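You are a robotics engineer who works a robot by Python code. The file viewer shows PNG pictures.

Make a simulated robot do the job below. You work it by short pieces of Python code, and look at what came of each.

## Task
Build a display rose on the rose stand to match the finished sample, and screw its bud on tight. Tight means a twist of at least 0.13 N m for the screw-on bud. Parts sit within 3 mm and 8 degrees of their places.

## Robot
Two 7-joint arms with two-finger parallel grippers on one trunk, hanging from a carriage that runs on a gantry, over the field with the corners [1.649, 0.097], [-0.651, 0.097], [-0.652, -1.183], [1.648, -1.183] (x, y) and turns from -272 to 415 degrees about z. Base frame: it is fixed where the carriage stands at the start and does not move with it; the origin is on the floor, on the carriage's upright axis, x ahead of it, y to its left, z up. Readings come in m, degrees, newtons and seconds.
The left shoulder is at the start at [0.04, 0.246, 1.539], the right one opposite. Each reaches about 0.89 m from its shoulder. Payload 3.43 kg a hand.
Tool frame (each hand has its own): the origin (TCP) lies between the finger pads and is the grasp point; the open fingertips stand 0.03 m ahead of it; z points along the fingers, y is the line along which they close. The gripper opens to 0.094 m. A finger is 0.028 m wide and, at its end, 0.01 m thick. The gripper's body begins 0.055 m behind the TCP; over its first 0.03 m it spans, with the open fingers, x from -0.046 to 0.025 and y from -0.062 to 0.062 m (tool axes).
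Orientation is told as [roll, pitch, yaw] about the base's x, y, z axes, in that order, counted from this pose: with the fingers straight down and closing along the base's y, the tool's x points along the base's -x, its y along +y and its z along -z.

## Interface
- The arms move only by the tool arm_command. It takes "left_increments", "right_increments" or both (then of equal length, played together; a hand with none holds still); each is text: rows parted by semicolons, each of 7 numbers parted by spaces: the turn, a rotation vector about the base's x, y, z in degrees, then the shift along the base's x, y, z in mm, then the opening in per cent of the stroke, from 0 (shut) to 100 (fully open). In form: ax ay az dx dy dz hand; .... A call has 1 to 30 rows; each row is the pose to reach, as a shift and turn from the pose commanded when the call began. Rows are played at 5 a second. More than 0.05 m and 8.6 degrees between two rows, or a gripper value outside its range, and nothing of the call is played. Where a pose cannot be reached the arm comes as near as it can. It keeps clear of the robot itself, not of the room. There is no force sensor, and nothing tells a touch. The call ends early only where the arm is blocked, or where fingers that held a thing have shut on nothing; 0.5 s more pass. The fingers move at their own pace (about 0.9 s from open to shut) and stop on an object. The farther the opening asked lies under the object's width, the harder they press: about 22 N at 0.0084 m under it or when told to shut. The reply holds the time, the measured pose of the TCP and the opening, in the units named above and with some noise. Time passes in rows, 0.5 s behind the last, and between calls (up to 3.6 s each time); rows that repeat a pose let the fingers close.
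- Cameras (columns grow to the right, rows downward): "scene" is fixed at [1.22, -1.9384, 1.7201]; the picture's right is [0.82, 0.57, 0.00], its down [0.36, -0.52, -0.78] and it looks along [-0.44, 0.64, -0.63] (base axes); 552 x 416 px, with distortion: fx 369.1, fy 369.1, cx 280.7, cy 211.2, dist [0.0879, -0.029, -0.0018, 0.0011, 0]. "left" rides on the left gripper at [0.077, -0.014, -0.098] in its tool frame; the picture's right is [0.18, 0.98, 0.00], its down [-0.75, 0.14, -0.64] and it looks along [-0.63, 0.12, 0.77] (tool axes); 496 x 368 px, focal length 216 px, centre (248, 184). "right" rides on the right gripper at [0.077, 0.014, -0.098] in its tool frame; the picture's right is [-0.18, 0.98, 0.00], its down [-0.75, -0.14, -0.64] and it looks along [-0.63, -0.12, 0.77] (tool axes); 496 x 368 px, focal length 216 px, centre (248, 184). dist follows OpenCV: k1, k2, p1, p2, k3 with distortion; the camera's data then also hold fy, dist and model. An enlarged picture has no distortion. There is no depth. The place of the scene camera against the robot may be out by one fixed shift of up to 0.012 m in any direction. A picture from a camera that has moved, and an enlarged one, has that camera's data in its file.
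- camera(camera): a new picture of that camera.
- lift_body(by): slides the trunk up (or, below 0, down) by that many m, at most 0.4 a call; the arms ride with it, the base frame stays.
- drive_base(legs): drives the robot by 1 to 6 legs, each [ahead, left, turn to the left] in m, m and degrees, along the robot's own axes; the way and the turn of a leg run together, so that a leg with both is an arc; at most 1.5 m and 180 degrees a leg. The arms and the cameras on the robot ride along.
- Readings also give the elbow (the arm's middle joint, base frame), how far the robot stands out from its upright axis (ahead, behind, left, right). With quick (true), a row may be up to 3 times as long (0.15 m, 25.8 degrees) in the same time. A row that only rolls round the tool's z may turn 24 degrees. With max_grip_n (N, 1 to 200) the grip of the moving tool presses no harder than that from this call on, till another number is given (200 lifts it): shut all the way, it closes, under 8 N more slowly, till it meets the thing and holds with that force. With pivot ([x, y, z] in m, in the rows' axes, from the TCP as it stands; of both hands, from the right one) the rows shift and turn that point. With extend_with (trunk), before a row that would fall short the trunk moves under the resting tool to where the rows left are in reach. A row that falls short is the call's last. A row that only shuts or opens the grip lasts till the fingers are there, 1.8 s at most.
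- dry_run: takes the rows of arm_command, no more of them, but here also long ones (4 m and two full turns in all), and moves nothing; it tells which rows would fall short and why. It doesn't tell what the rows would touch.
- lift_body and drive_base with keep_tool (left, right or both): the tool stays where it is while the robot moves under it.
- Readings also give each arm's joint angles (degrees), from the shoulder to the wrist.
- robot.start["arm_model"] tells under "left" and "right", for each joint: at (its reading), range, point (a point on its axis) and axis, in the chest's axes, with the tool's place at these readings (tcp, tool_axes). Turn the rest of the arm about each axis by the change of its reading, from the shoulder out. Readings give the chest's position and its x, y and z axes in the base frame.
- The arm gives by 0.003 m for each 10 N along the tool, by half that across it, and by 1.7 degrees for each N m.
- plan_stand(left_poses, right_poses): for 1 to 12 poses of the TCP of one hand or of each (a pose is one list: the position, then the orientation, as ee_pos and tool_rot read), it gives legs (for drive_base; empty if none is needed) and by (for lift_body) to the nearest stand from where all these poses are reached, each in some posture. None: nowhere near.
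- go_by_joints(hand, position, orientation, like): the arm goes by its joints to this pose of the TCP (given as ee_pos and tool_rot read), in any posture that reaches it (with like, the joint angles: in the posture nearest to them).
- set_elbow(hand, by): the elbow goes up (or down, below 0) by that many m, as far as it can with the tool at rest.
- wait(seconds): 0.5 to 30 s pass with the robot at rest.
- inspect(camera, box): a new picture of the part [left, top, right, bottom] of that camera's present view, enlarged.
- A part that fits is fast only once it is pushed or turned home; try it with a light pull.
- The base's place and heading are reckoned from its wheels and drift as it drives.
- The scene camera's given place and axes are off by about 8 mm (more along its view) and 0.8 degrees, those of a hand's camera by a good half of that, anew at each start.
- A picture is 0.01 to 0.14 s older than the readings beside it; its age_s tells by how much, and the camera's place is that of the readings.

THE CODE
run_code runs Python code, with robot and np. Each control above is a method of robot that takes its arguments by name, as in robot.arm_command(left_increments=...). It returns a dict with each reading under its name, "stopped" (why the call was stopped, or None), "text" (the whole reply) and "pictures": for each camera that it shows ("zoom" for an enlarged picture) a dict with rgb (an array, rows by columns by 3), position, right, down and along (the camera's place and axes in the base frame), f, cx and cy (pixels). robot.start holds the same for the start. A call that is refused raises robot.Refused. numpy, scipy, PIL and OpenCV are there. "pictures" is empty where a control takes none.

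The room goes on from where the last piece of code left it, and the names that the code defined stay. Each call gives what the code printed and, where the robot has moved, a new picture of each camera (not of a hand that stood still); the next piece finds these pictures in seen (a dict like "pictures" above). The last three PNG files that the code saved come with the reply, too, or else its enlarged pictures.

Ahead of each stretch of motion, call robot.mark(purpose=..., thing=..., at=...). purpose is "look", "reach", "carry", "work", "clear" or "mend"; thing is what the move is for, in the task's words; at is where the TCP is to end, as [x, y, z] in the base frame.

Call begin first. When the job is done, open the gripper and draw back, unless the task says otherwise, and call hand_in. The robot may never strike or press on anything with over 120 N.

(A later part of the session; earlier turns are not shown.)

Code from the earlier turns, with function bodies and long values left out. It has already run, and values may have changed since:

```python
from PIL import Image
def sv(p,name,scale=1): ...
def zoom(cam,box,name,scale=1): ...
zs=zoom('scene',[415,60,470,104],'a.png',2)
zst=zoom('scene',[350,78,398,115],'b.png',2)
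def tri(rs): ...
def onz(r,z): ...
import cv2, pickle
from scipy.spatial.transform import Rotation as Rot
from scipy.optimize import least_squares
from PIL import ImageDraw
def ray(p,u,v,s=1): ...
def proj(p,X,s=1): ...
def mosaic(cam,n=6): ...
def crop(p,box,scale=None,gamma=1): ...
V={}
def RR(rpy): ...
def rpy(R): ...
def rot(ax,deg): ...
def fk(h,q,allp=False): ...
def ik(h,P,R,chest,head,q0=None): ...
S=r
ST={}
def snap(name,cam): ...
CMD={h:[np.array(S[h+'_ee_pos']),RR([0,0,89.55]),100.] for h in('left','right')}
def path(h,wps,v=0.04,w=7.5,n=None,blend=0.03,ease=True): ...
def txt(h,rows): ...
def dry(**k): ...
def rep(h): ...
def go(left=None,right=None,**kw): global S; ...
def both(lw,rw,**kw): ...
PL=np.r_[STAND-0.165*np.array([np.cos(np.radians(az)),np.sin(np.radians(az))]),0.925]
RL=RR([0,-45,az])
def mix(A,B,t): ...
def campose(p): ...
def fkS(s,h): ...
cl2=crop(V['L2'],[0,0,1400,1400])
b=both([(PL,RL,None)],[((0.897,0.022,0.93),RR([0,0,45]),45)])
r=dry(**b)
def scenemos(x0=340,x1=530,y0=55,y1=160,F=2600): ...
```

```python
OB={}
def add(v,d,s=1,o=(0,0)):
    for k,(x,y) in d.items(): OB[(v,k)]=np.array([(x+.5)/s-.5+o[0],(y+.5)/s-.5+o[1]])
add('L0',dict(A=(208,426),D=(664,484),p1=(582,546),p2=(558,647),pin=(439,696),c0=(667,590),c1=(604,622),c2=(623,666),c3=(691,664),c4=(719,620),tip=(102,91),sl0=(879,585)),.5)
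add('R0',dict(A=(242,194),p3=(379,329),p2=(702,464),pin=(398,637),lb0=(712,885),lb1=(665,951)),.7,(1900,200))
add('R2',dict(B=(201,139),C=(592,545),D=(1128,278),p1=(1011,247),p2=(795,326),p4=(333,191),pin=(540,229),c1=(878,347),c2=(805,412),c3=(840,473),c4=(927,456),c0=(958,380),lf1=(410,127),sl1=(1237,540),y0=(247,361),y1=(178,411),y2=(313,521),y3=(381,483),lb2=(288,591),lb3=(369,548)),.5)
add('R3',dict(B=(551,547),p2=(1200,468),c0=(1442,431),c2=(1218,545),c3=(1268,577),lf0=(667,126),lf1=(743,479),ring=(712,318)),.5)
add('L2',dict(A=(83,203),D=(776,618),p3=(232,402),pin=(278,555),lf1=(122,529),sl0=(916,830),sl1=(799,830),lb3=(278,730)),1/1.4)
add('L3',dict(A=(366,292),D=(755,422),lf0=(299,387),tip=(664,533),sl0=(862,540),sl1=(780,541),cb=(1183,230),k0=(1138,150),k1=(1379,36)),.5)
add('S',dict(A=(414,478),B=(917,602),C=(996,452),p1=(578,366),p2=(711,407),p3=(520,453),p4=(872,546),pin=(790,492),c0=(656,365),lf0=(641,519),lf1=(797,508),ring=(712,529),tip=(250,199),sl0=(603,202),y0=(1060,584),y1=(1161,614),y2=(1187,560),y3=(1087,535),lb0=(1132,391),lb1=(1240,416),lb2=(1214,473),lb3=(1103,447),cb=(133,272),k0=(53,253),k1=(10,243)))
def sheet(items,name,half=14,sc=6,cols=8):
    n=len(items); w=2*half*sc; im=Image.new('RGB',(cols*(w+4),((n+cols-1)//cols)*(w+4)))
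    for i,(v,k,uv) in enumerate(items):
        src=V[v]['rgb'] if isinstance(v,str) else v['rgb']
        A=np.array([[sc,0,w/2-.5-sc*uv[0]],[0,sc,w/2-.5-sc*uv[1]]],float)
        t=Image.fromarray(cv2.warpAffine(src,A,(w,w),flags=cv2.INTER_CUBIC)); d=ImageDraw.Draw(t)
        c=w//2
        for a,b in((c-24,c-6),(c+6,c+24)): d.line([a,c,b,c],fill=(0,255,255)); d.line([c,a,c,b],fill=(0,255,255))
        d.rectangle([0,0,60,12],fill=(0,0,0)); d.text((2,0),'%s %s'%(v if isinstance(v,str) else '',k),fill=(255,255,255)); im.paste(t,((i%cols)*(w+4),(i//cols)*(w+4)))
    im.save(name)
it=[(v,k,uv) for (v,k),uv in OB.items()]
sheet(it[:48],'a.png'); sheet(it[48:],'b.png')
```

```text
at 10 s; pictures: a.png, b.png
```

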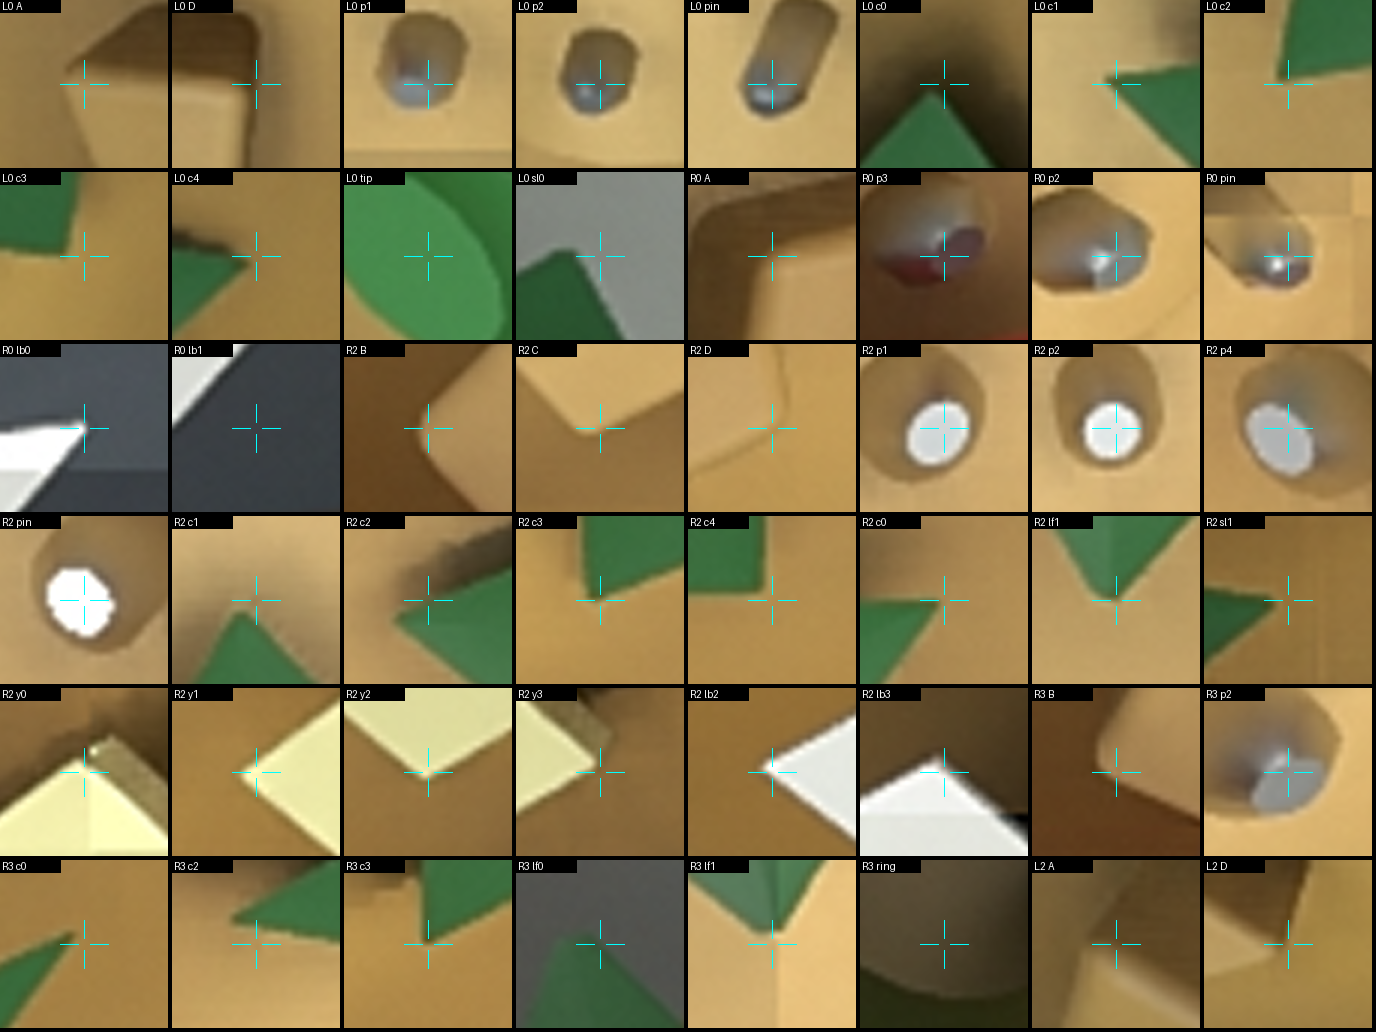

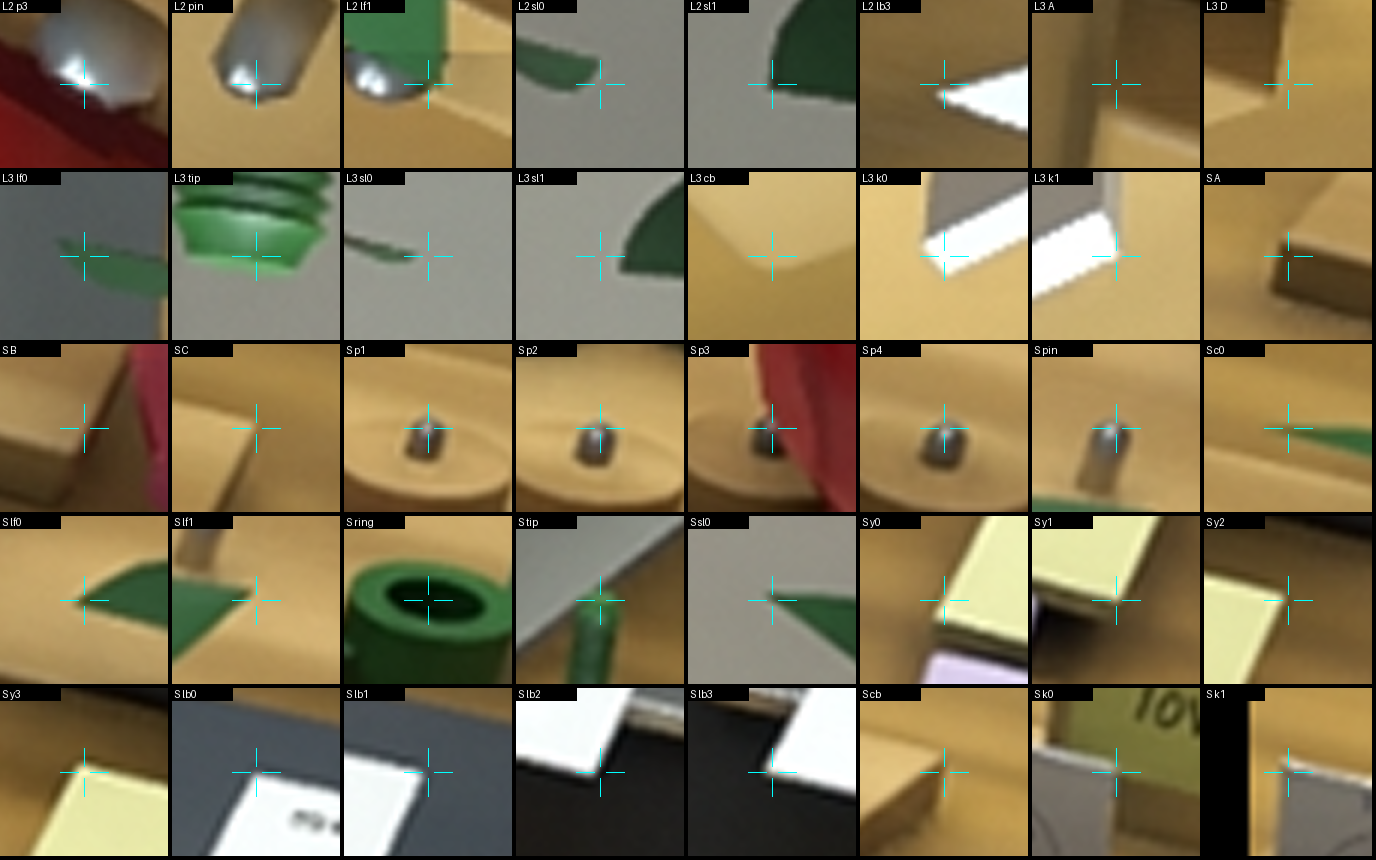

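```python
def fix(items,pts,half=14,sc=6,cols=8):
    w=2*half*sc
    for i,((v,k,uv),p) in enumerate(zip(items,pts)):
        if p is None: OB.pop((v,k),None); continue
        d=np.array([p[0]-(i%cols)*(w+4)-(w/2-.5),p[1]-(i//cols)*(w+4)-(w/2-.5)])/sc
        assert np.abs(d).max()<=half,(v,k,d)
        OB[(v,k)]=np.array(uv)+d
fix(it[:48],[(64,72),(246,97),(412,93),(591,99),(766,102),(932,90),(1102,78),(1279,80),(67,255),(249,265),(420,256),(570,249),(756,264),(962,247),(1122,260),(1290,270),(87,425),None,(415,426),(589,438),(779,430),(938,433),(1112,431),(1280,439),(80,602),(242,609),(394,619),(588,600),(764,592),(941,603),(1106,602),(1277,601),(79,759),(239,772),(425,778),(597,764),(760,768),(938,758),(1096,766),(1288,786),(76,933),(231,919),(427,944),(572,930),(764,936),(944,944),(1086,950),(1278,950)])
fix(it[48:],[(82,95),(246,93),(436,85),(600,62),(770,92),(935,95),(1098,115),(1275,100),(58,240),(243,263),(421,256),(620,272),(765,274),(934,260),(1110,234),(1279,241),(68,452),(253,425),(428,422),(599,427),None,(947,427),(1113,426),(1285,432),(74,603),(253,592),(436,601),(597,598),(765,596),(933,618),(1118,602),(1285,598),(80,765),(254,774),(422,772),(597,775),(766,769),(944,753),(1117,767),(1282,763)])
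cA=crop(V['R3'],[1150,750,1950,1350],1.5,0.6); sv(cA,'a.png')
cB=crop(V['R1'],[950,700,2150,1300],1.2,0.6); sv(cB,'b.png')
cC=crop(V['R3'],[1324,535,1524,735],4); sv(cC,'c.png')
```

```text
at 10 s; pictures: a.png, b.png, c.png
```

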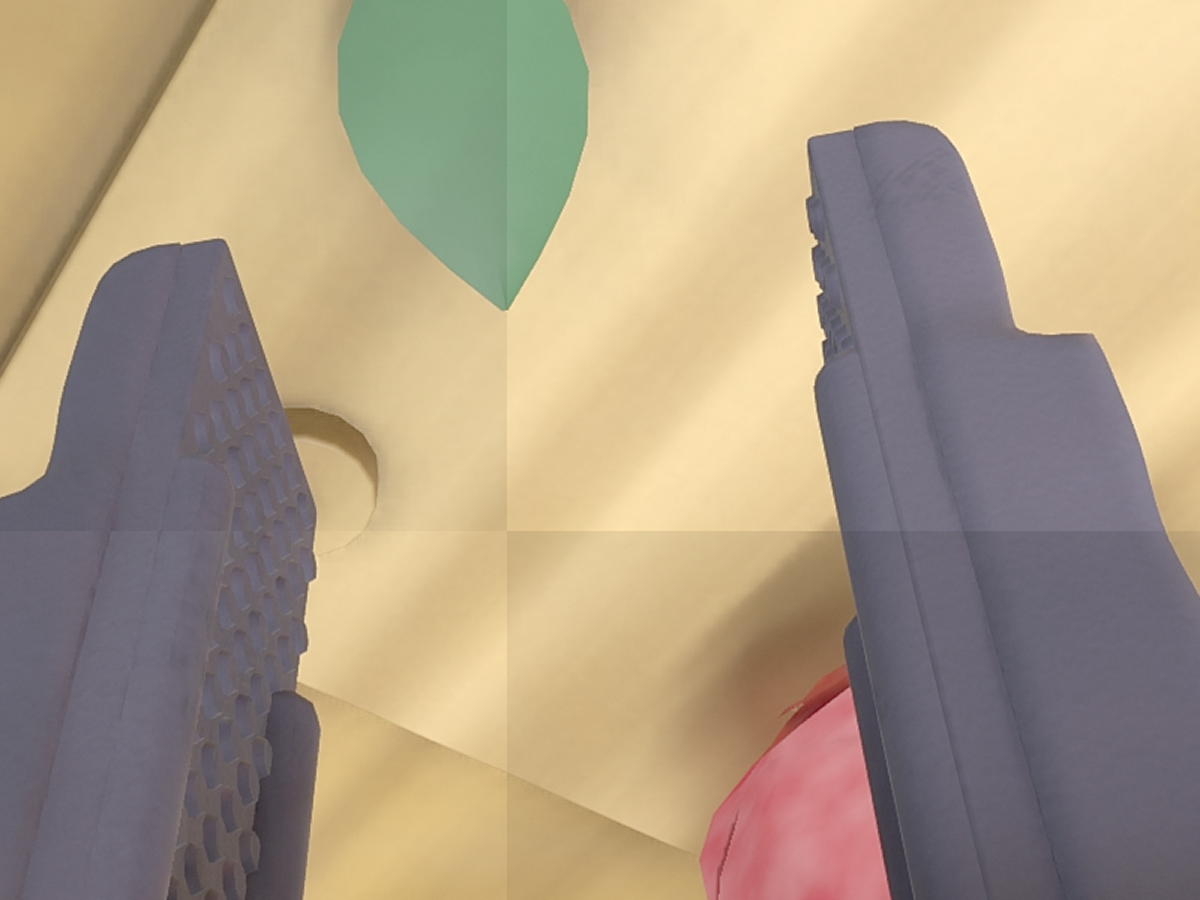

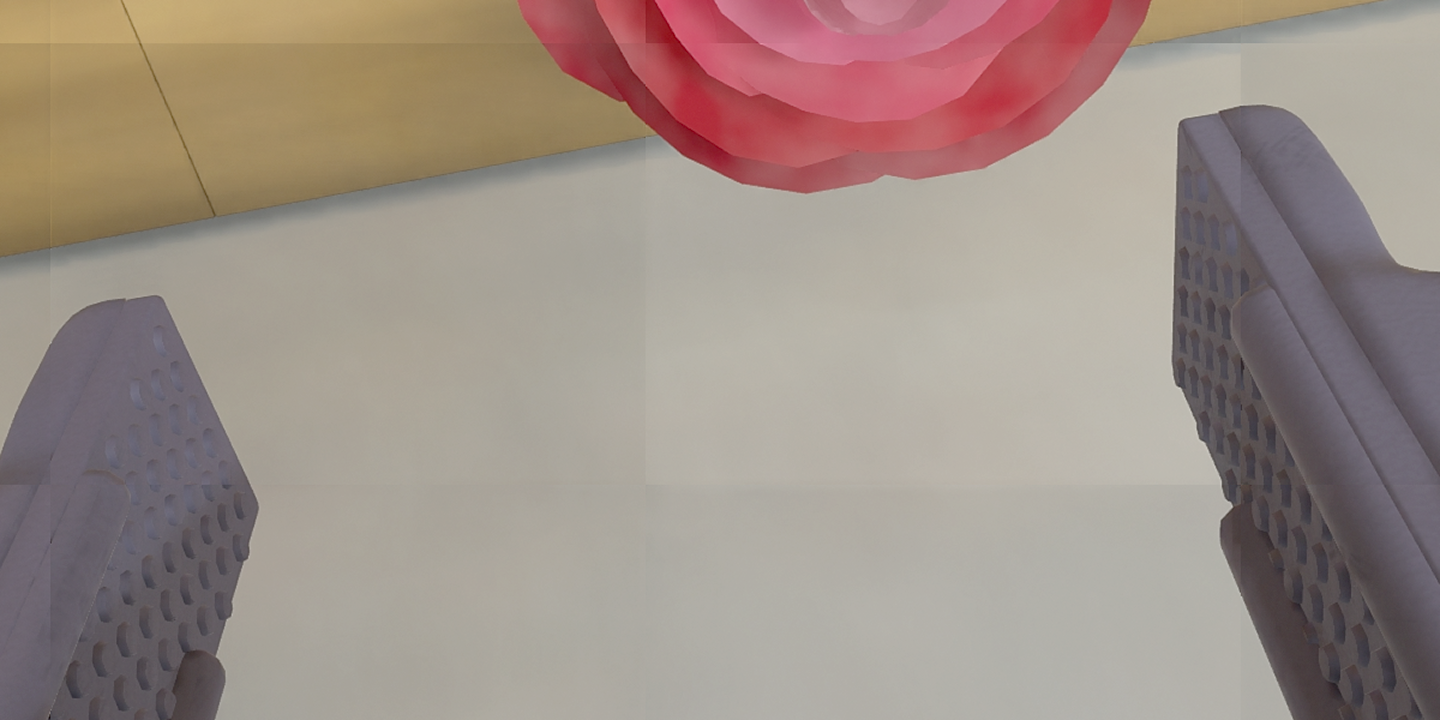

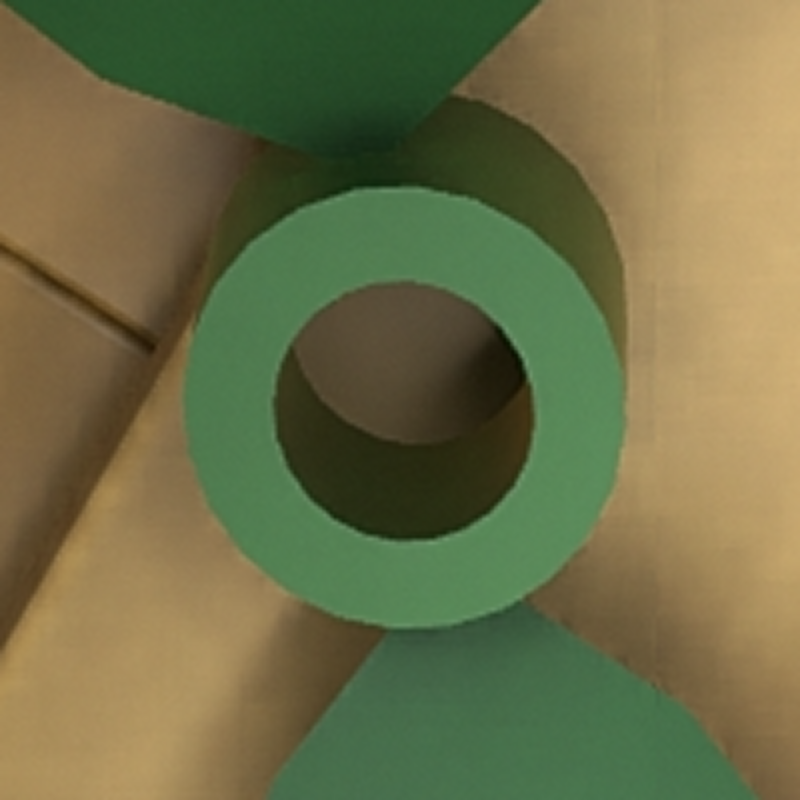

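```python
def tofull(c,full,x,y):
    s=c['f']/full['f']; return np.array([(x+.5-c['cx'])/s+full['cx']-.5,(y+.5-c['cy'])/s+full['cy']-.5])
OB[('R3','ring')]=tofull(cC,V['R3'],404.5,411)
FING=[('right',1,-1,.094,tofull(cB,V['R1'],161,294)),('right',-1,-1,.094,tofull(cB,V['R1'],260,510)),('right',1,1,.094,tofull(cB,V['R1'],1179,119)),('right',-1,1,.094,tofull(cB,V['R1'],1172,372)),
('right',1,-1,.0422,tofull(cA,V['R3'],224,237)),('right',-1,-1,.0422,tofull(cA,V['R3'],317,512)),('right',1,1,.0422,tofull(cA,V['R3'],808,137)),
('left',1,-1,.0943,np.array([1002,748])),('left',1,1,.0943,np.array([1909,902])),('left',-1,1,.0943,np.array([1823,1095]))]
NOM={}
for h,sg in(('right',1),('left',-1)):
    al=np.array([-0.6311,-0.1175*sg,0.7667]); al/=np.linalg.norm(al); rt=np.array([-0.183*sg,0.9831,0]); rt-=al*(al@rt); rt/=np.linalg.norm(rt)
    NOM[h]=(np.array([0.077,0.0143*sg,-0.098]),np.c_[rt,np.cross(al,rt),al])
def toolpose(s,p,h):
    c,Rc=campose(p); R3=Rc@NOM[h][1].T; P3=c-R3@NOM[h][0]
    P1,R1=np.array(s[h+'_ee_pos']),RR(s[h+'_tool_rot']); P2,R2=fkS(s,h)
    return (P1+P2+P3)/3,Rot.from_matrix([R1,R2,R3]).mean().as_matrix()
def rv(v): return Rot.from_rotvec(np.radians(v)).as_matrix()
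HAND={'R':'right','L':'left'}
def BA(verbose=True):
    global LM,CAL,EXT,TP,SC
    views=sorted({v for v,k in OB if v[0]!='S'}); cnt={}
    for v,k in OB: cnt.setdefault(k,[]).append(v)
    lms=[k for k in cnt if len({'S' if v[0]=='S' else v for v in cnt[k]})>1]
    X0={k:tri([ray(V[v],*OB[(v,k)]) for v in cnt[k]])[0] for k in lms}
    T0={v:toolpose(ST[v],V[v],HAND[v[0]]) for v in views}
    obs=[(v,k) for v,k in OB if k in lms]; allv=sorted({v for v,k in obs})
    grp={v:([lms.index(k) for a,k in obs if a==v],np.array([OB[(a,k)] for a,k in obs if a==v])) for v in allv}
    XX0=np.array([X0[k] for k in lms])
    def unpack(x):
        ext={h:(NOM[h][0]+x[i:i+3]/1000,rv(x[i+3:i+6])@NOM[h][1]) for h,i in(('right',0),('left',6))}
        c,Rc=campose(V['S']); sc=(c+x[12:15]/1000,rv(x[15:18])@Rc); tp={}; cams={}
        for j,v in enumerate(views):
            d=x[24+6*j:30+6*j]; P,R=T0[v][0]+d[:3]/1000,rv(d[3:])@T0[v][1]
            if v in('R0','L0'): Q=rv([0,0,x[20]]); P=Q@(P-[.55,-.19,0])+[.55+x[18]/1000,-.19+x[19]/1000,0]; R=Q@R
            tp[v]=(P,R); e=ext[HAND[v[0]]]; cams[v]=(P+R@e[0],R@e[1])
        for v in allv:
            if v[0]=='S': cams[v]=sc
        return ext,sc,tp,cams,XX0+x[24+6*len(views):].reshape(-1,3)/1000
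    def pr(p,c,R,X):
        Y=(X-c)@R; return Y[...,:2]/Y[...,2:]*p['f']+[p['cx']-.5,p['cy']-.5]
    def f(x,det=False):
        ext,sc,tp,cams,X=unpack(x)
        res={v:pr(V[v],*cams[v],X[grp[v][0]])-grp[v][1] for v in allv}
        fr=np.array([pr(V['R1'],*ext[h],np.array([sx*(0.0135+x[21]/1000),sy*(w/2+0.0005+x[22]/1000),0.03+x[23]/1000]))-uv for h,sx,sy,w,uv in FING])
        if det: return res,fr
        e=np.concatenate([res[v].ravel()/(0.7 if v[0]=='S' else 1.0) for v in allv]); e=np.sign(e)*np.sqrt(2*4*(np.sqrt(1+e**2/4)-1))
        sig=np.r_[[3,3,3,.4,.4,.4]*2,[15,15,10,.8,.8,.8],[15,15,1],[.7,.7,.4],[.7,.7,.7,.08,.08,.08]*len(views)]
        return np.r_[e,fr.ravel()/1.5,x[:len(sig)]/sig]
    s=least_squares(f,np.zeros(24+6*len(views)+3*len(lms)),diff_step=None,max_nfev=40)
    EXT,SC,TP,cams,X=unpack(s.x); LM=dict(zip(lms,X)); CAL={v:setpose(V[v],*cams[v]) for v in allv}
    res,fr=f(s.x,True)
    if verbose:
        sd=np.sqrt(np.diag(np.linalg.pinv(s.jac.T@s.jac)))
        print('ext R',s.x[:6].round(2),'sd',sd[:6].round(2),'\next L',s.x[6:12].round(2),'\nscene',s.x[12:18].round(2),'odo',s.x[18:21].round(2),'fing',s.x[21:24].round(2),np.abs(fr).max().round(1))
        for j,v in enumerate(views): print(v,s.x[24+6*j:30+6*j].round(2),'rms',res[v].std().round(2) if v in res else None)
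        for v in allv:
            for i,e in zip(grp[v][0],res[v]):
                if np.abs(e).max()>2: print('  big',v,lms[i],e.round(1))
def setpose(p,c,R):
    q=dict(p); q.update(position=np.array(c),right=R[:,0],down=R[:,1],along=R[:,2]); return q
BA()
for k,x in LM.items(): print(k,x)
```

```text
ext R [ 8.68  0.38  1.97  0.34 -0.2   0.67] sd [0.52 0.29 0.66 0.09 0.14 0.08] 
ext L [0.67 3.99 5.52 0.1  0.08 0.04] 
scene [-5.52  0.53 -3.05 -0.54 -0.68 -0.07] odo [-0.63  0.81 -0.04] fing [ 0.37  0.34 -0.19] 2.5
L0 [ 0.05 -0.07  0.42 -0.06  0.   -0.  ] rms 0.32
L2 [-0.12 -0.36  0.42 -0.02  0.08 -0.  ] rms 15.37
L3 [-0.16  0.14 -0.01  0.05 -0.06  0.02] rms 17.77
R0 [-0.05  0.07  0.3   0.06 -0.05  0.  ] rms 0.31
R2 [-0.22 -0.49 -1.1  -0.04 -0.06 -0.02] rms 1.31
R3 [ 0.51  0.7  -0.02  0.01 -0.01 -0.04] rms 0.26
  big L2 sl1 [ 0.2 54.8]
  big L2 lb3 [33.  -7.8]
  big L3 sl1 [16.8 76.4]
  big R2 sl1 [-1.7 -7.6]
  big R2 lb3 [-2.5  0.4]
  big S c0 [-2.8  0.3]
A [ 0.6802 -0.006   0.768 ]
D [0.6731 0.2945 0.767 ]
p1 [0.7285 0.2409 0.7812]
p2 [0.8441 0.2239 0.7813]
pin [0.9368 0.1161 0.7777]
c0 [0.7737 0.3071 0.7681]
c1 [0.8089 0.2597 0.7771]
c2 [0.8655 0.2786 0.7738]
c3 [0.8652 0.3375 0.763 ]
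c4 [0.8082 0.3548 0.76  ]
tip [0.4643 0.114  0.9055]
sl0 [0.6678 0.4364 0.8471]
p3 [0.7429 0.0558 0.7818]
lb0 [1.1268 0.3133 0.8369]
B [1.0587 0.0041 0.769 ]
C [1.0514 0.3033 0.7693]
p4 [1.0132 0.0527 0.7826]
lf1 [0.9531 0.0537 0.7959]
sl1 [0.6914 0.3729 0.8971]
y0 [1.1398 0.0867 0.7729]
y1 [1.21   0.0864 0.7731]
y2 [1.2103 0.1865 0.7732]
y3 [1.1401 0.1867 0.7731]
lb2 [1.2035 0.1996 0.8363]
lb3 [1.1259 0.199  0.8372]
lf0 [ 0.8615 -0.0353  0.7964]
ring [0.9072 0.0091 0.783 ]
cb [0.3182 0.2436 0.7665]
k0 [0.2854 0.1365 0.81  ]
k1 [0.2418 0.1366 0.8097]
at 10 s; pictures: none, as the robot has not moved
```

```python
OB[('R2','sl0')]=OB.pop(('R2','sl1')); OB[('L2','lb2')]=OB.pop(('L2','lb3')); OB.pop(('S','c0'))
def BA(verbose=True,focal=False):
    global LM,CAL,EXT,TP,SC
    views=sorted({v for v,k in OB if v[0]!='S'}); cnt={}
    for v,k in OB: cnt.setdefault(k,[]).append(v)
    lms=[k for k in cnt if len({'S' if v[0]=='S' else v for v in cnt[k]})>1]
    X0={k:LM[k] if k in LM else tri([ray(CAL.get(v,V[v]),*OB[(v,k)]) for v in cnt[k]])[0] for k in lms}
    T0={v:toolpose(ST[v],V[v],HAND[v[0]]) for v in views}
    obs=[(v,k) for v,k in OB if k in lms]; allv=sorted({v for v,k in obs})
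    grp={v:([lms.index(k) for a,k in obs if a==v],np.array([OB[(a,k)] for a,k in obs if a==v])) for v in allv}
    XX0=np.array([X0[k] for k in lms]); N0=27
    def unpack(x):
        ext={h:(NOM[h][0]+x[i:i+3]/1000,rv(x[i+3:i+6])@NOM[h][1]) for h,i in(('right',0),('left',6))}
        c,Rc=campose(V['S']); sc=(c+x[12:15]/1000,rv(x[15:18])@Rc); tp={}; cams={}
        for j,v in enumerate(views):
            d=x[N0+6*j:N0+6+6*j]; P,R=T0[v][0]+d[:3]/1000,rv(d[3:])@T0[v][1]
            if v in('R0','L0'): Q=rv([0,0,x[20]]); P=Q@(P-[.55,-.19,0])+[.55+x[18]/1000,-.19+x[19]/1000,0]; R=Q@R
            tp[v]=(P,R); e=ext[HAND[v[0]]]; cams[v]=(P+R@e[0],R@e[1])
        for v in allv:
            if v[0]=='S': cams[v]=sc
        return ext,sc,tp,cams,XX0+x[N0+6*len(views):].reshape(-1,3)/1000
    def pr(p,c,R,X,k):
        Y=(X-c)@R; return Y[...,:2]/Y[...,2:]*p['f']*(1+k/100)+[p['cx']-.5,p['cy']-.5]
    def f(x,det=False):
        ext,sc,tp,cams,X=unpack(x); K=dict(zip('RLS',x[24:27]))
        res={v:pr(V[v],*cams[v],X[grp[v][0]],K[v[0]])-grp[v][1] for v in allv}
        fr=np.array([pr(V['R1'],*ext[h],np.array([sx*(0.0135+x[21]/1000),sy*(w/2+0.0005+x[22]/1000),0.03+x[23]/1000]),K[h[0].upper()])-uv for h,sx,sy,w,uv in FING])
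        if det: return res,fr
        e=np.concatenate([res[v].ravel()/0.6 for v in allv]); e=np.sign(e)*np.sqrt(2*4*(np.sqrt(1+e**2/4)-1))
        sig=np.r_[[4,4,4,.4,.4,.4]*2,[15,15,10,.8,.8,.8],[15,15,1],[.7,.7,.4],[1 if focal else .001]*3,[.7,.7,.7,.08,.08,.08]*len(views)]
        z=X[[lms.index(k) for k in 'ABCD'],2]
        return np.r_[e,fr.ravel()/1.5,x[:len(sig)]/sig,(z-z.mean())/0.0002]
    s=least_squares(f,np.zeros(N0+6*len(views)+3*len(lms)),max_nfev=40)
    EXT,SC,TP,cams,X=unpack(s.x); LM.update(zip(lms,X)); CAL={v:setpose(V[v],*cams[v]) for v in allv}
    res,fr=f(s.x,True)
    if verbose:
        sd=np.sqrt(np.diag(np.linalg.pinv(s.jac.T@s.jac)))
        print('cost',round(s.cost,1),'ext R',s.x[:6].round(2),'sd',sd[:6].round(2),'\next L',s.x[6:12].round(2),'\nscene',s.x[12:18].round(2),'odo',s.x[18:21].round(2),'fing',s.x[21:24].round(2),np.abs(fr).max().round(1),'f',s.x[24:27].round(2))
        for j,v in enumerate(views): print(v,s.x[N0+6*j:N0+6+6*j].round(2),'rms',res[v].std().round(2) if v in res else None)
        for v in allv:
            for i,e in zip(grp[v][0],res[v]):
                if np.abs(e).max()>2: print('  big',v,lms[i],e.round(1))
LM.pop('sl1')
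BA(focal=True); BA()
for k,x in LM.items(): print(k,x)
```

```text
cost 19.1 ext R [ 8.25 -0.22  1.71  0.15  0.01  0.57] sd [0.6  0.23 0.73 0.07 0.11 0.07] 
ext L [0.81 4.26 5.45 0.17 0.09 0.12] 
scene [-1.5   1.03 -5.47 -0.52 -0.5  -0.01] odo [-0.08  0.01  0.  ] fing [ 0.36  0.34 -0.08] 2.7 f [-0.05  0.22  0.02]
L0 [-0.28  0.04  0.14 -0.04  0.01  0.03] rms 0.14
L2 [-0.11 -0.28 -0.12  0.    0.03 -0.01] rms 0.21
L3 [-0.06  0.32  0.34  0.07  0.   -0.  ] rms 0.1
R0 [ 0.28 -0.04  0.06  0.   -0.03 -0.06] rms 0.08
R2 [-0.1  -0.5  -0.59  0.    0.01  0.02] rms 0.12
R3 [ 0.28  0.46  0.2  -0.01  0.   -0.01] rms 0.17
cost 19.8 ext R [ 8.36 -0.26  1.65  0.13 -0.01  0.56] sd [0.44 0.22 0.64 0.07 0.1  0.07] 
ext L [0.59 4.14 5.71 0.13 0.09 0.08] 
scene [-1.31  0.83 -5.86 -0.51 -0.5  -0.01] odo [-0.2   0.02 -0.  ] fing [ 0.36  0.34 -0.07] 2.7 f [-0.  0.  0.]
L0 [-0.21  0.06  0.08 -0.05  0.03  0.04] rms 0.14
L2 [-0.27 -0.32 -0.06  0.01  0.03  0.  ] rms 0.24
L3 [ 0.11  0.43  0.24  0.08 -0.01 -0.01] rms 0.1
R0 [ 0.21 -0.06  0.03 -0.   -0.02 -0.06] rms 0.08
R2 [-0.11 -0.56 -0.43  0.01  0.02  0.02] rms 0.13
R3 [ 0.28  0.45  0.17 -0.01  0.   -0.01] rms 0.17
A [ 0.6796 -0.0061  0.768 ]
D [0.6715 0.2937 0.7679]
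p1 [0.7271 0.2405 0.7817]
p2 [0.8428 0.2237 0.7815]
pin [0.9359 0.1159 0.7775]
c0 [0.7719 0.3066 0.7686]
c1 [0.8074 0.2593 0.7775]
c2 [0.864  0.2782 0.7741]
c3 [0.8634 0.337  0.7634]
c4 [0.8063 0.3542 0.7608]
tip [0.464  0.1138 0.9056]
sl0 [0.6668 0.4353 0.8473]
p3 [0.7421 0.0556 0.7819]
lb0 [1.126  0.3137 0.8359]
B [1.0581 0.0042 0.768 ]
C [1.0502 0.3039 0.768 ]
p4 [1.0126 0.0528 0.7818]
lf1 [0.9524 0.0535 0.7956]
y0 [1.1391 0.0871 0.7716]
y1 [1.2092 0.087  0.7714]
y2 [1.2094 0.1872 0.7714]
y3 [1.1392 0.1872 0.7716]
lb2 [1.2027 0.2003 0.8346]
lb3 [1.1259 0.2004 0.8345]
lf0 [ 0.8609 -0.0358  0.796 ]
ring [0.9066 0.0089 0.7825]
cb [0.3178 0.2419 0.7681]
k0 [0.285  0.1354 0.8115]
k1 [0.2418 0.1351 0.8117]
sl1 [0.8004 0.4409 0.8458]
at 10 s; pictures: none, as the robot has not moved
```

```python
def rect(p,O,ex,ey,xr,yr,ppm=8,grid=5,gamma=1,lines=True):
    """view of plane O+ex*x+ey*y (mm ranges), y up"""
    xs=xr[0]+np.arange(int((xr[1]-xr[0])*ppm))/ppm; ys=yr[1]-np.arange(int((yr[1]-yr[0])*ppm))/ppm
    X=np.array(O)+xs[None,:,None]*np.array(ex)/1000+ys[:,None,None]*np.array(ey)/1000
    uv=proj(p,X).astype(np.float32); a=cv2.remap(p['rgb'],uv[...,0],uv[...,1],cv2.INTER_CUBIC)
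    if gamma!=1: a=(255*(a/255.)**gamma).astype(np.uint8)
    im=Image.fromarray(a)
    if grid:
        d=ImageDraw.Draw(im,'RGBA')
        for x in np.arange(np.ceil(xr[0]/grid)*grid,xr[1],grid):
            u=round((x-xr[0])*ppm); d.line([u,0,u,im.height],fill=(0,255,255,150 if x==0 else (45 if lines else 0))); d.text((u+2,0),'%g'%x,fill=(0,0,255,255))
        for y in np.arange(np.ceil(yr[0]/grid)*grid,yr[1],grid):
            v=round((yr[1]-y)*ppm); d.line([0,v,im.width,v],fill=(0,255,255,150 if y==0 else (45 if lines else 0))); d.text((0,v-11),'%g'%y,fill=(0,0,255,255))
    return im
def sidex(p,xy):
    d=np.r_[np.array(xy[:2])-p['position'][:2],0]; d/=np.linalg.norm(d); return np.cross(d,[0,0,1])
def side(p,xy,xr,zr,**k): return rect(p,[xy[0],xy[1],0],sidex(p,xy),[0,0,1],xr,zr,**k)
def top(p,O,r,**k): return rect(p,O,[1,0,0],[0,1,0],(-r,r),(-r,r),**k)
def cat(ims,name):
    W=sum(i.width+6 for i in ims); H=max(i.height for i in ims); o=Image.new('RGB',(W,H)); x=0
    for i in ims: o.paste(i,(x,0)); x+=i.width+6
    o.save(name)
TIP=LM['tip'].copy(); SAM=(LM['sl0']+LM['sl1'])/2; print(SAM)
zstC=setpose(zst,*SC); zsC=setpose(zs,*SC)
cat([side(CAL['L3'],TIP,(-50,50),(750,915),ppm=6),side(zstC,TIP,(-50,50),(750,915),ppm=6)],'a.png')
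cat([side(CAL['L3'],SAM,(-70,70),(810,980),ppm=6),side(zsC,SAM,(-70,70),(810,980),ppm=6)],'b.png')
cat([top(CAL['R3'],LM['ring'],14,ppm=25,grid=2),side(CAL['L3'],TIP,(-10,10),(862,910),ppm=18,grid=2)],'c.png')
```

```text
[0.7336 0.4381 0.8466]
at 10 s; pictures: a.png, b.png, c.png
```

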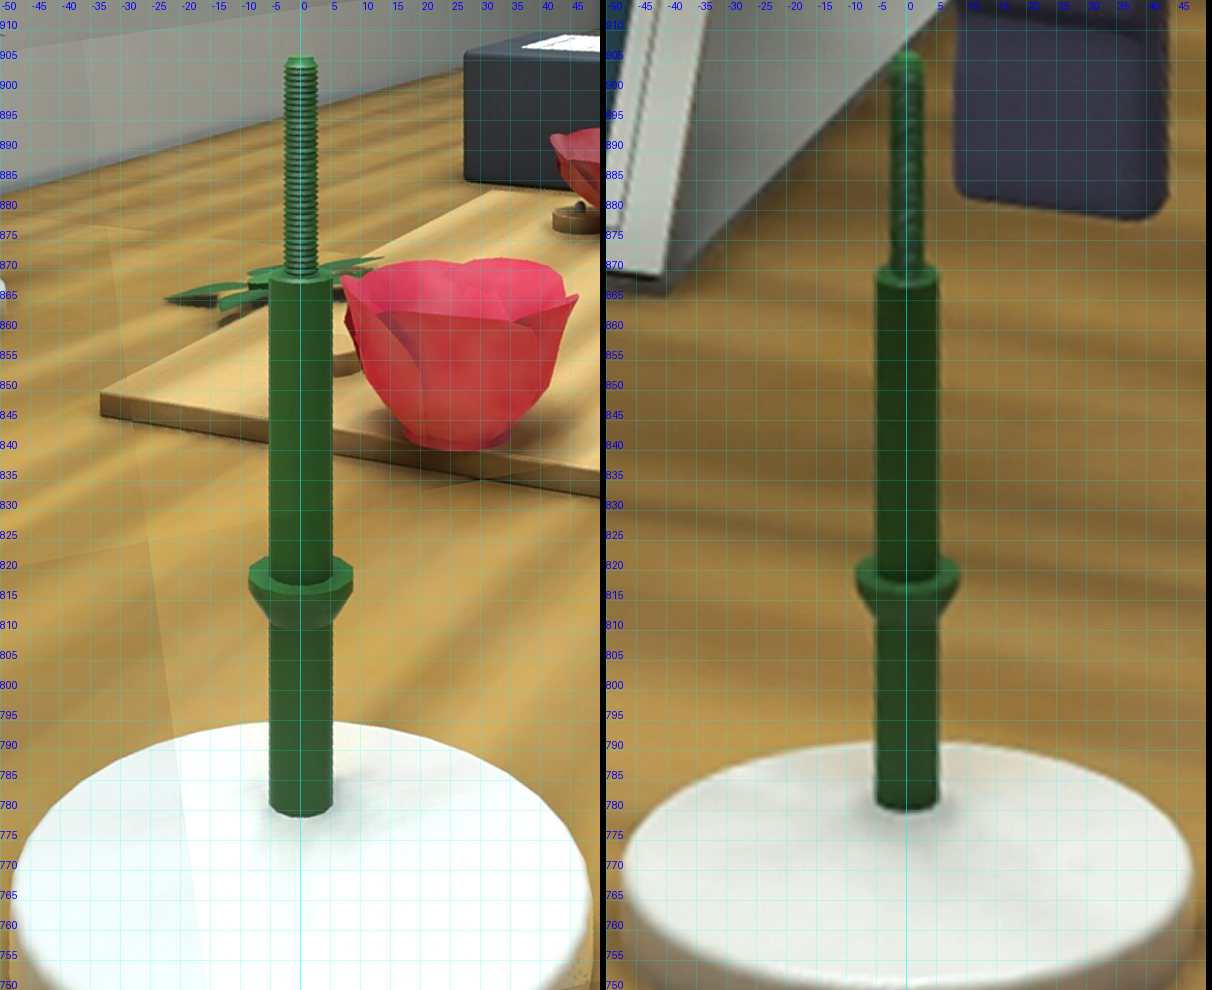

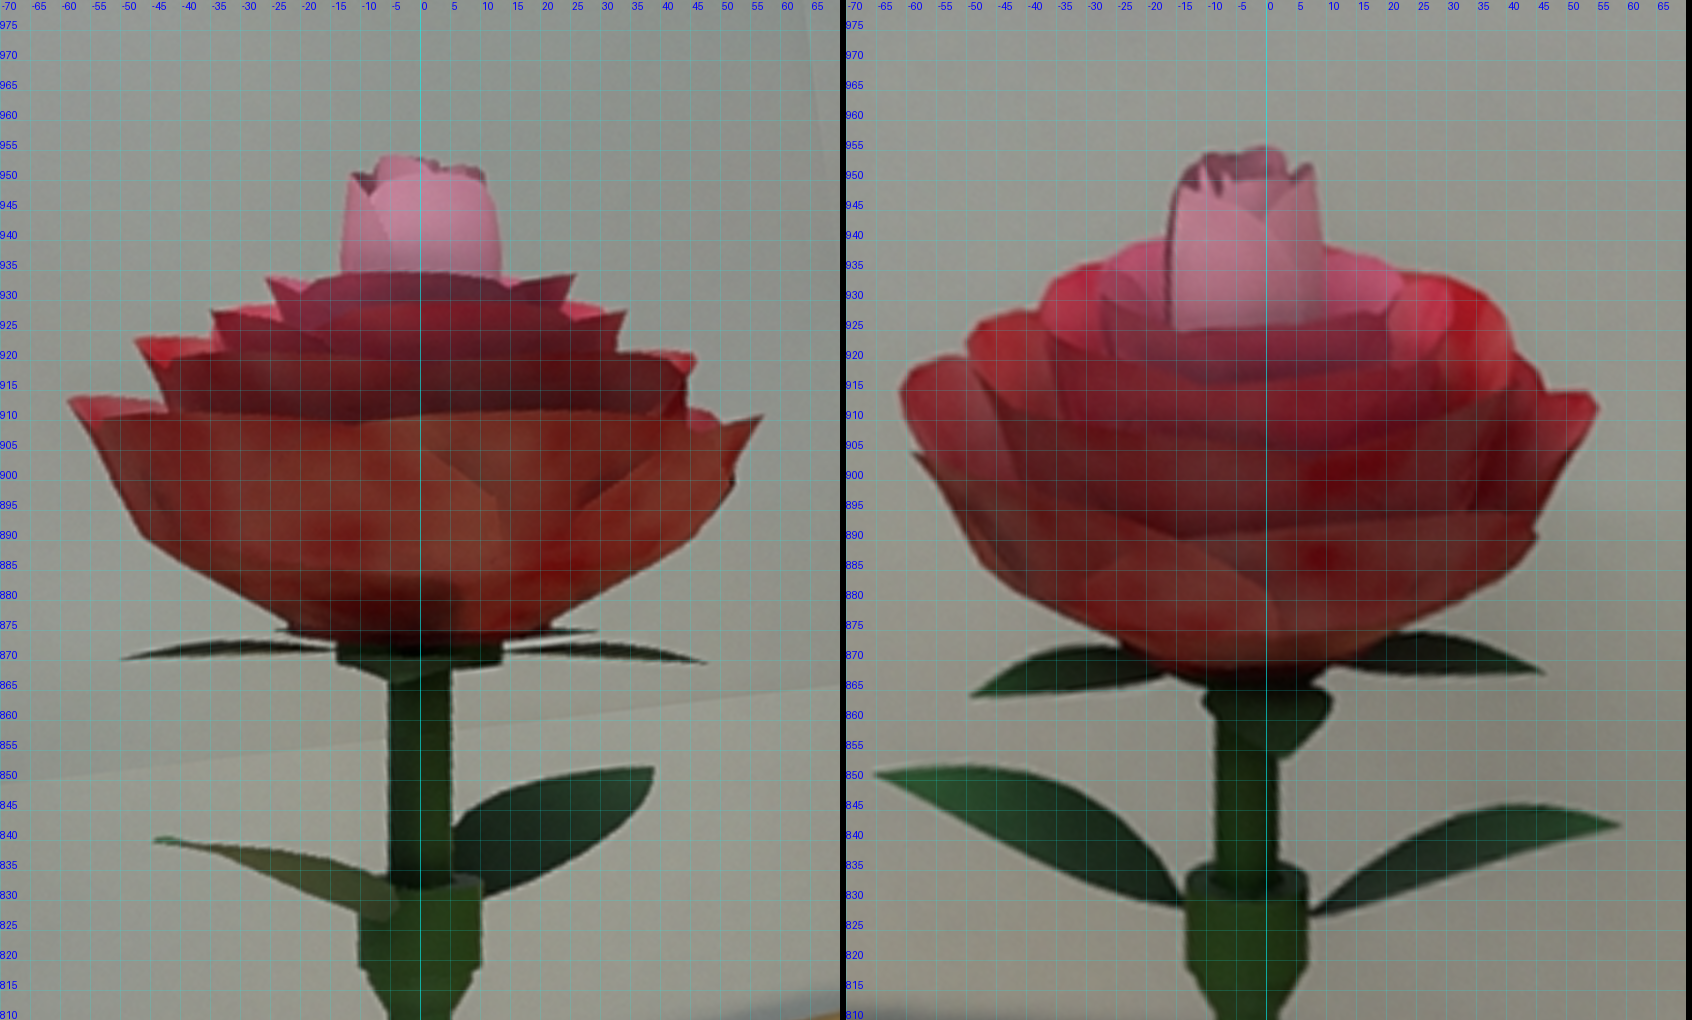

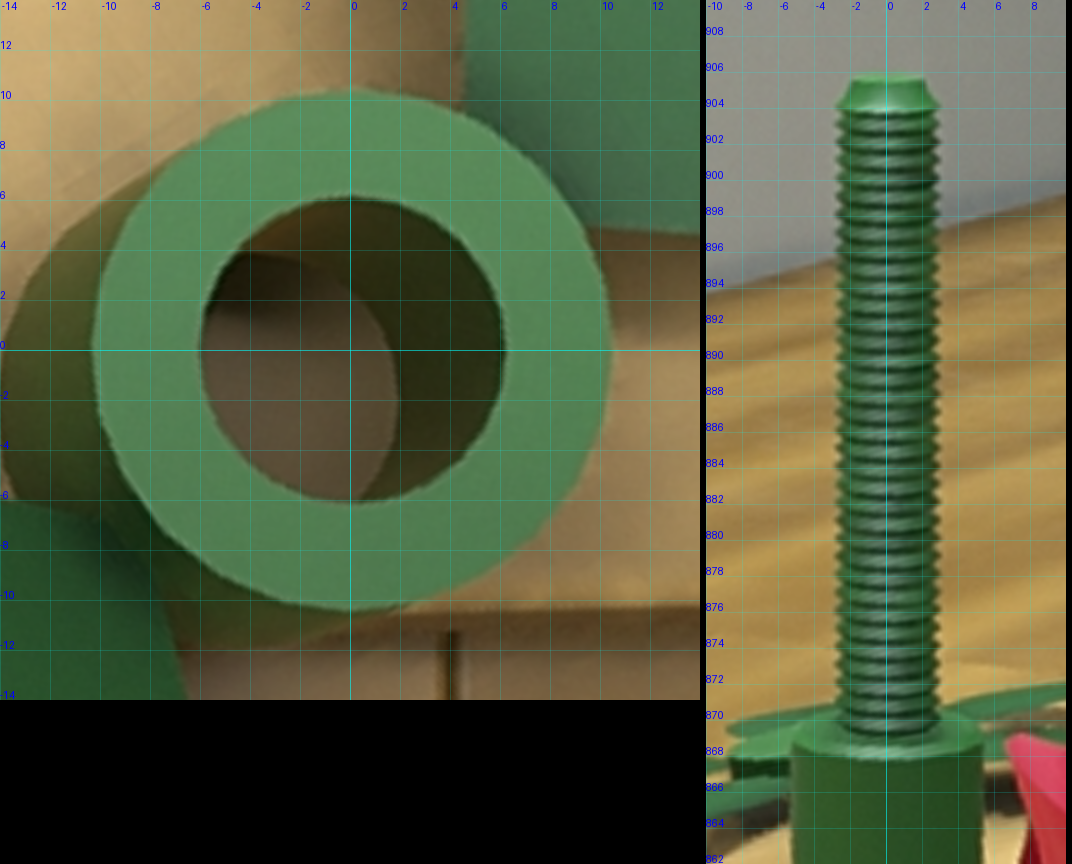

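```python
SAM=np.array([0.7309,0.4358])
print('offset',(TP['R3'][0]-CMD['right'][0])*1000,np.degrees(Rot.from_matrix(TP['R3'][1]@CMD['right'][1].T).as_rotvec()))
OFF=np.array([-0.0008,-0.0015,0.0])
G=np.r_[LM['ring'][:2],0.804]
robot.mark(purpose='reach',thing='leaf piece',at=G.tolist())
go(right=path('right',[(G-OFF,RR([0,0,44.3]),38)],v=0.03))
def now(h='right'):
    p=robot.camera(camera=h)['pictures'][h]; return toolpose(S,p,h)
def cal(p,h='right',T=None):
    P,R=toolpose(S,p,h) if T is None else T; return setpose(p,P+R@EXT[h][0],R@EXT[h][1])
snap('R4','right'); T=now(); print(T[0],rpy(T[1]))
cat([top(cal(V['R4']),LM['ring'],30,ppm=14)],'a.png'); sv(crop(V['R4'],[0,0,2976,1600],0.5),'b.png')
```

```text
offset [-1.2484 -1.9249 -0.733 ] [-0.1527  0.0226  0.0024]
t 12.1 stopped None {"right joints allow a turn about the tool's z of": [40.0, -350.0]} chest [0.544, -0.1909, 1.5393]
right pos [0.9078, 0.0102, 0.8129] rot [1.2, -0.1, 44.7] w 0.0364 | err mm [ 0.4 -0.2  8.9] deg [0.93 0.77 0.4 ] q [-22.3, -3.4, 24.9, 80.5, -13.8, -57.6, 32.1]
[0.9077 0.0093 0.8124] [ 1.1702 -0.0965 44.7088]
at 12 s; pictures: scene, right, a.png, b.png
```

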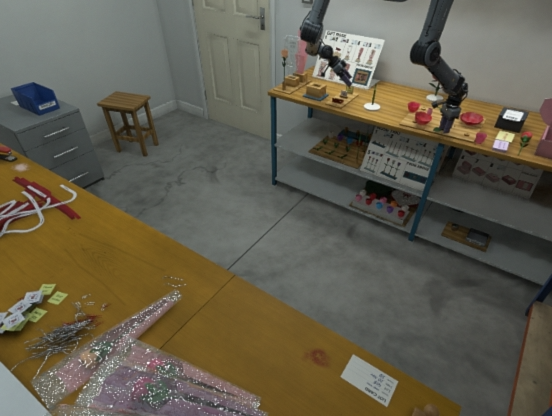

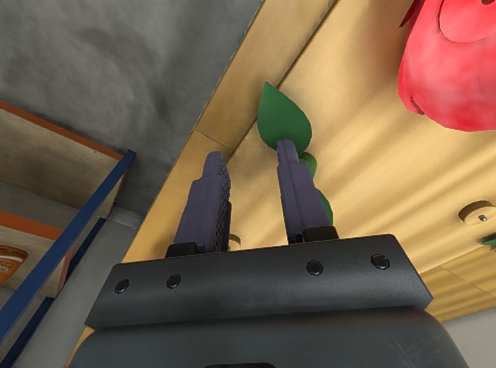

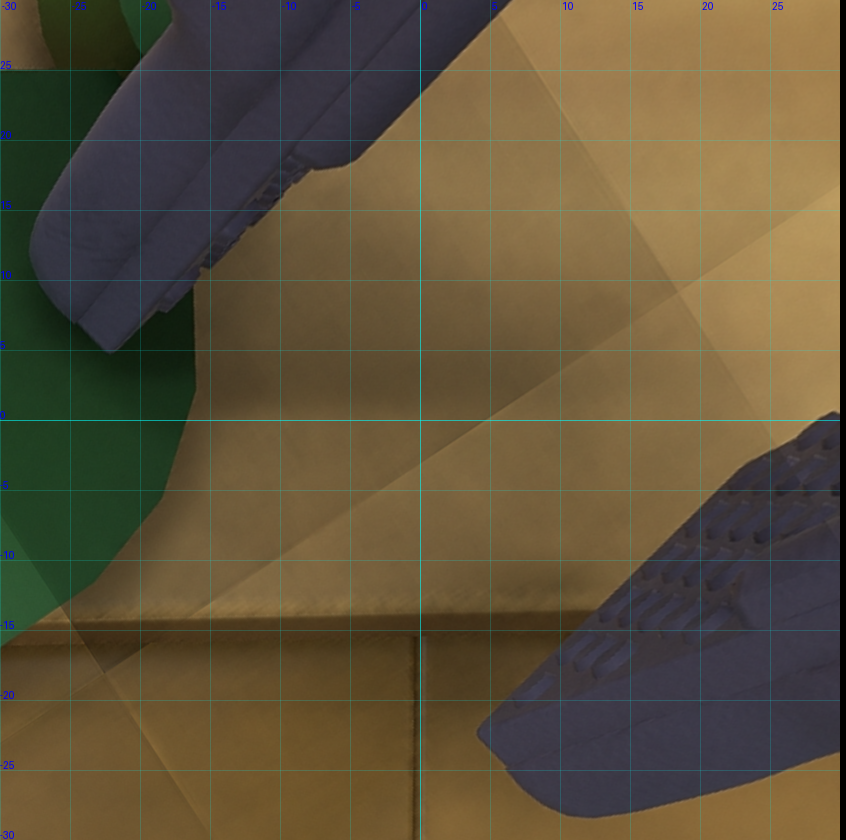

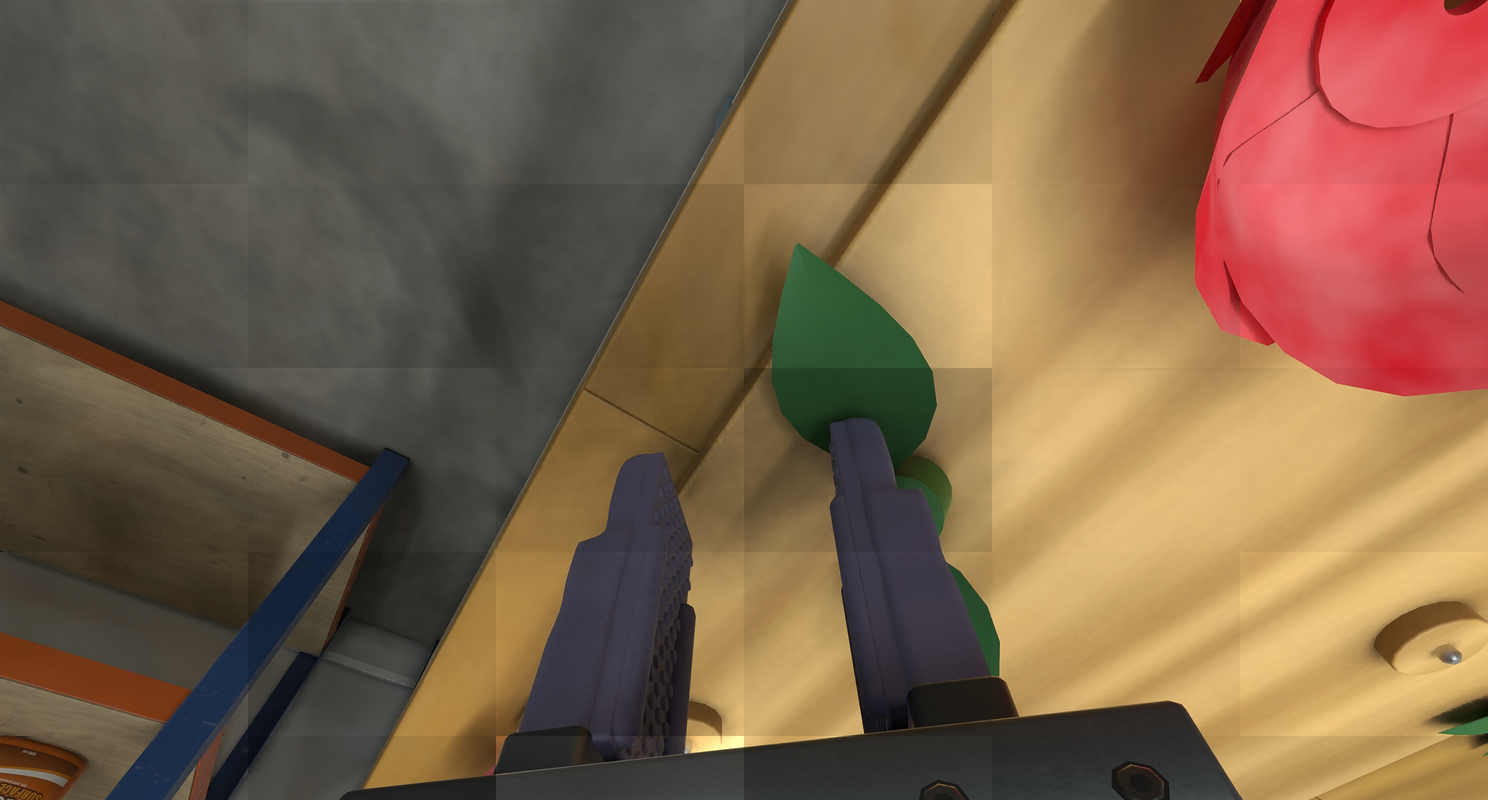

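```python
def szoom(X,half=0.06):
    """calibrated scene zoom round the point X"""
    Y=(np.array(X)-SC[0])@SC[1]; x,y=Y[:2]/Y[2]; r2=x*x+y*y; k=1+0.0879*r2-0.029*r2*r2
    u=280.7+369.1*(x*k+2*-0.0018*x*y+0.0011*(r2+2*x*x)); v=211.2+369.1*(y*k-0.0018*(r2+2*y*y)+2*0.0011*x*y); h=half/Y[2]*369.1*1.1
    return setpose(robot.inspect(camera='scene',box=[float(u-h*1.33),float(v-h),float(u+h*1.33),float(v+h)])['pictures']['zoom'],*SC)
z=szoom([0.89,0.03,0.79],0.06); sv(z,'a.png',2)
p=cal(V['R4']); print('tip',onz(ray(p,798*2,243*2),0.796),LM['lf0'])
cat([top(p,[0.887,0.03,0.7825],20,ppm=20,grid=2)],'b.png')
V['S2']=scenemos(); sv(V['S2'],'c.png')
```

```text
tip [ 0.8565 -0.0172  0.796 ] [ 0.8609 -0.0358  0.796 ]
at 12 s; pictures: a.png, b.png, c.png
```

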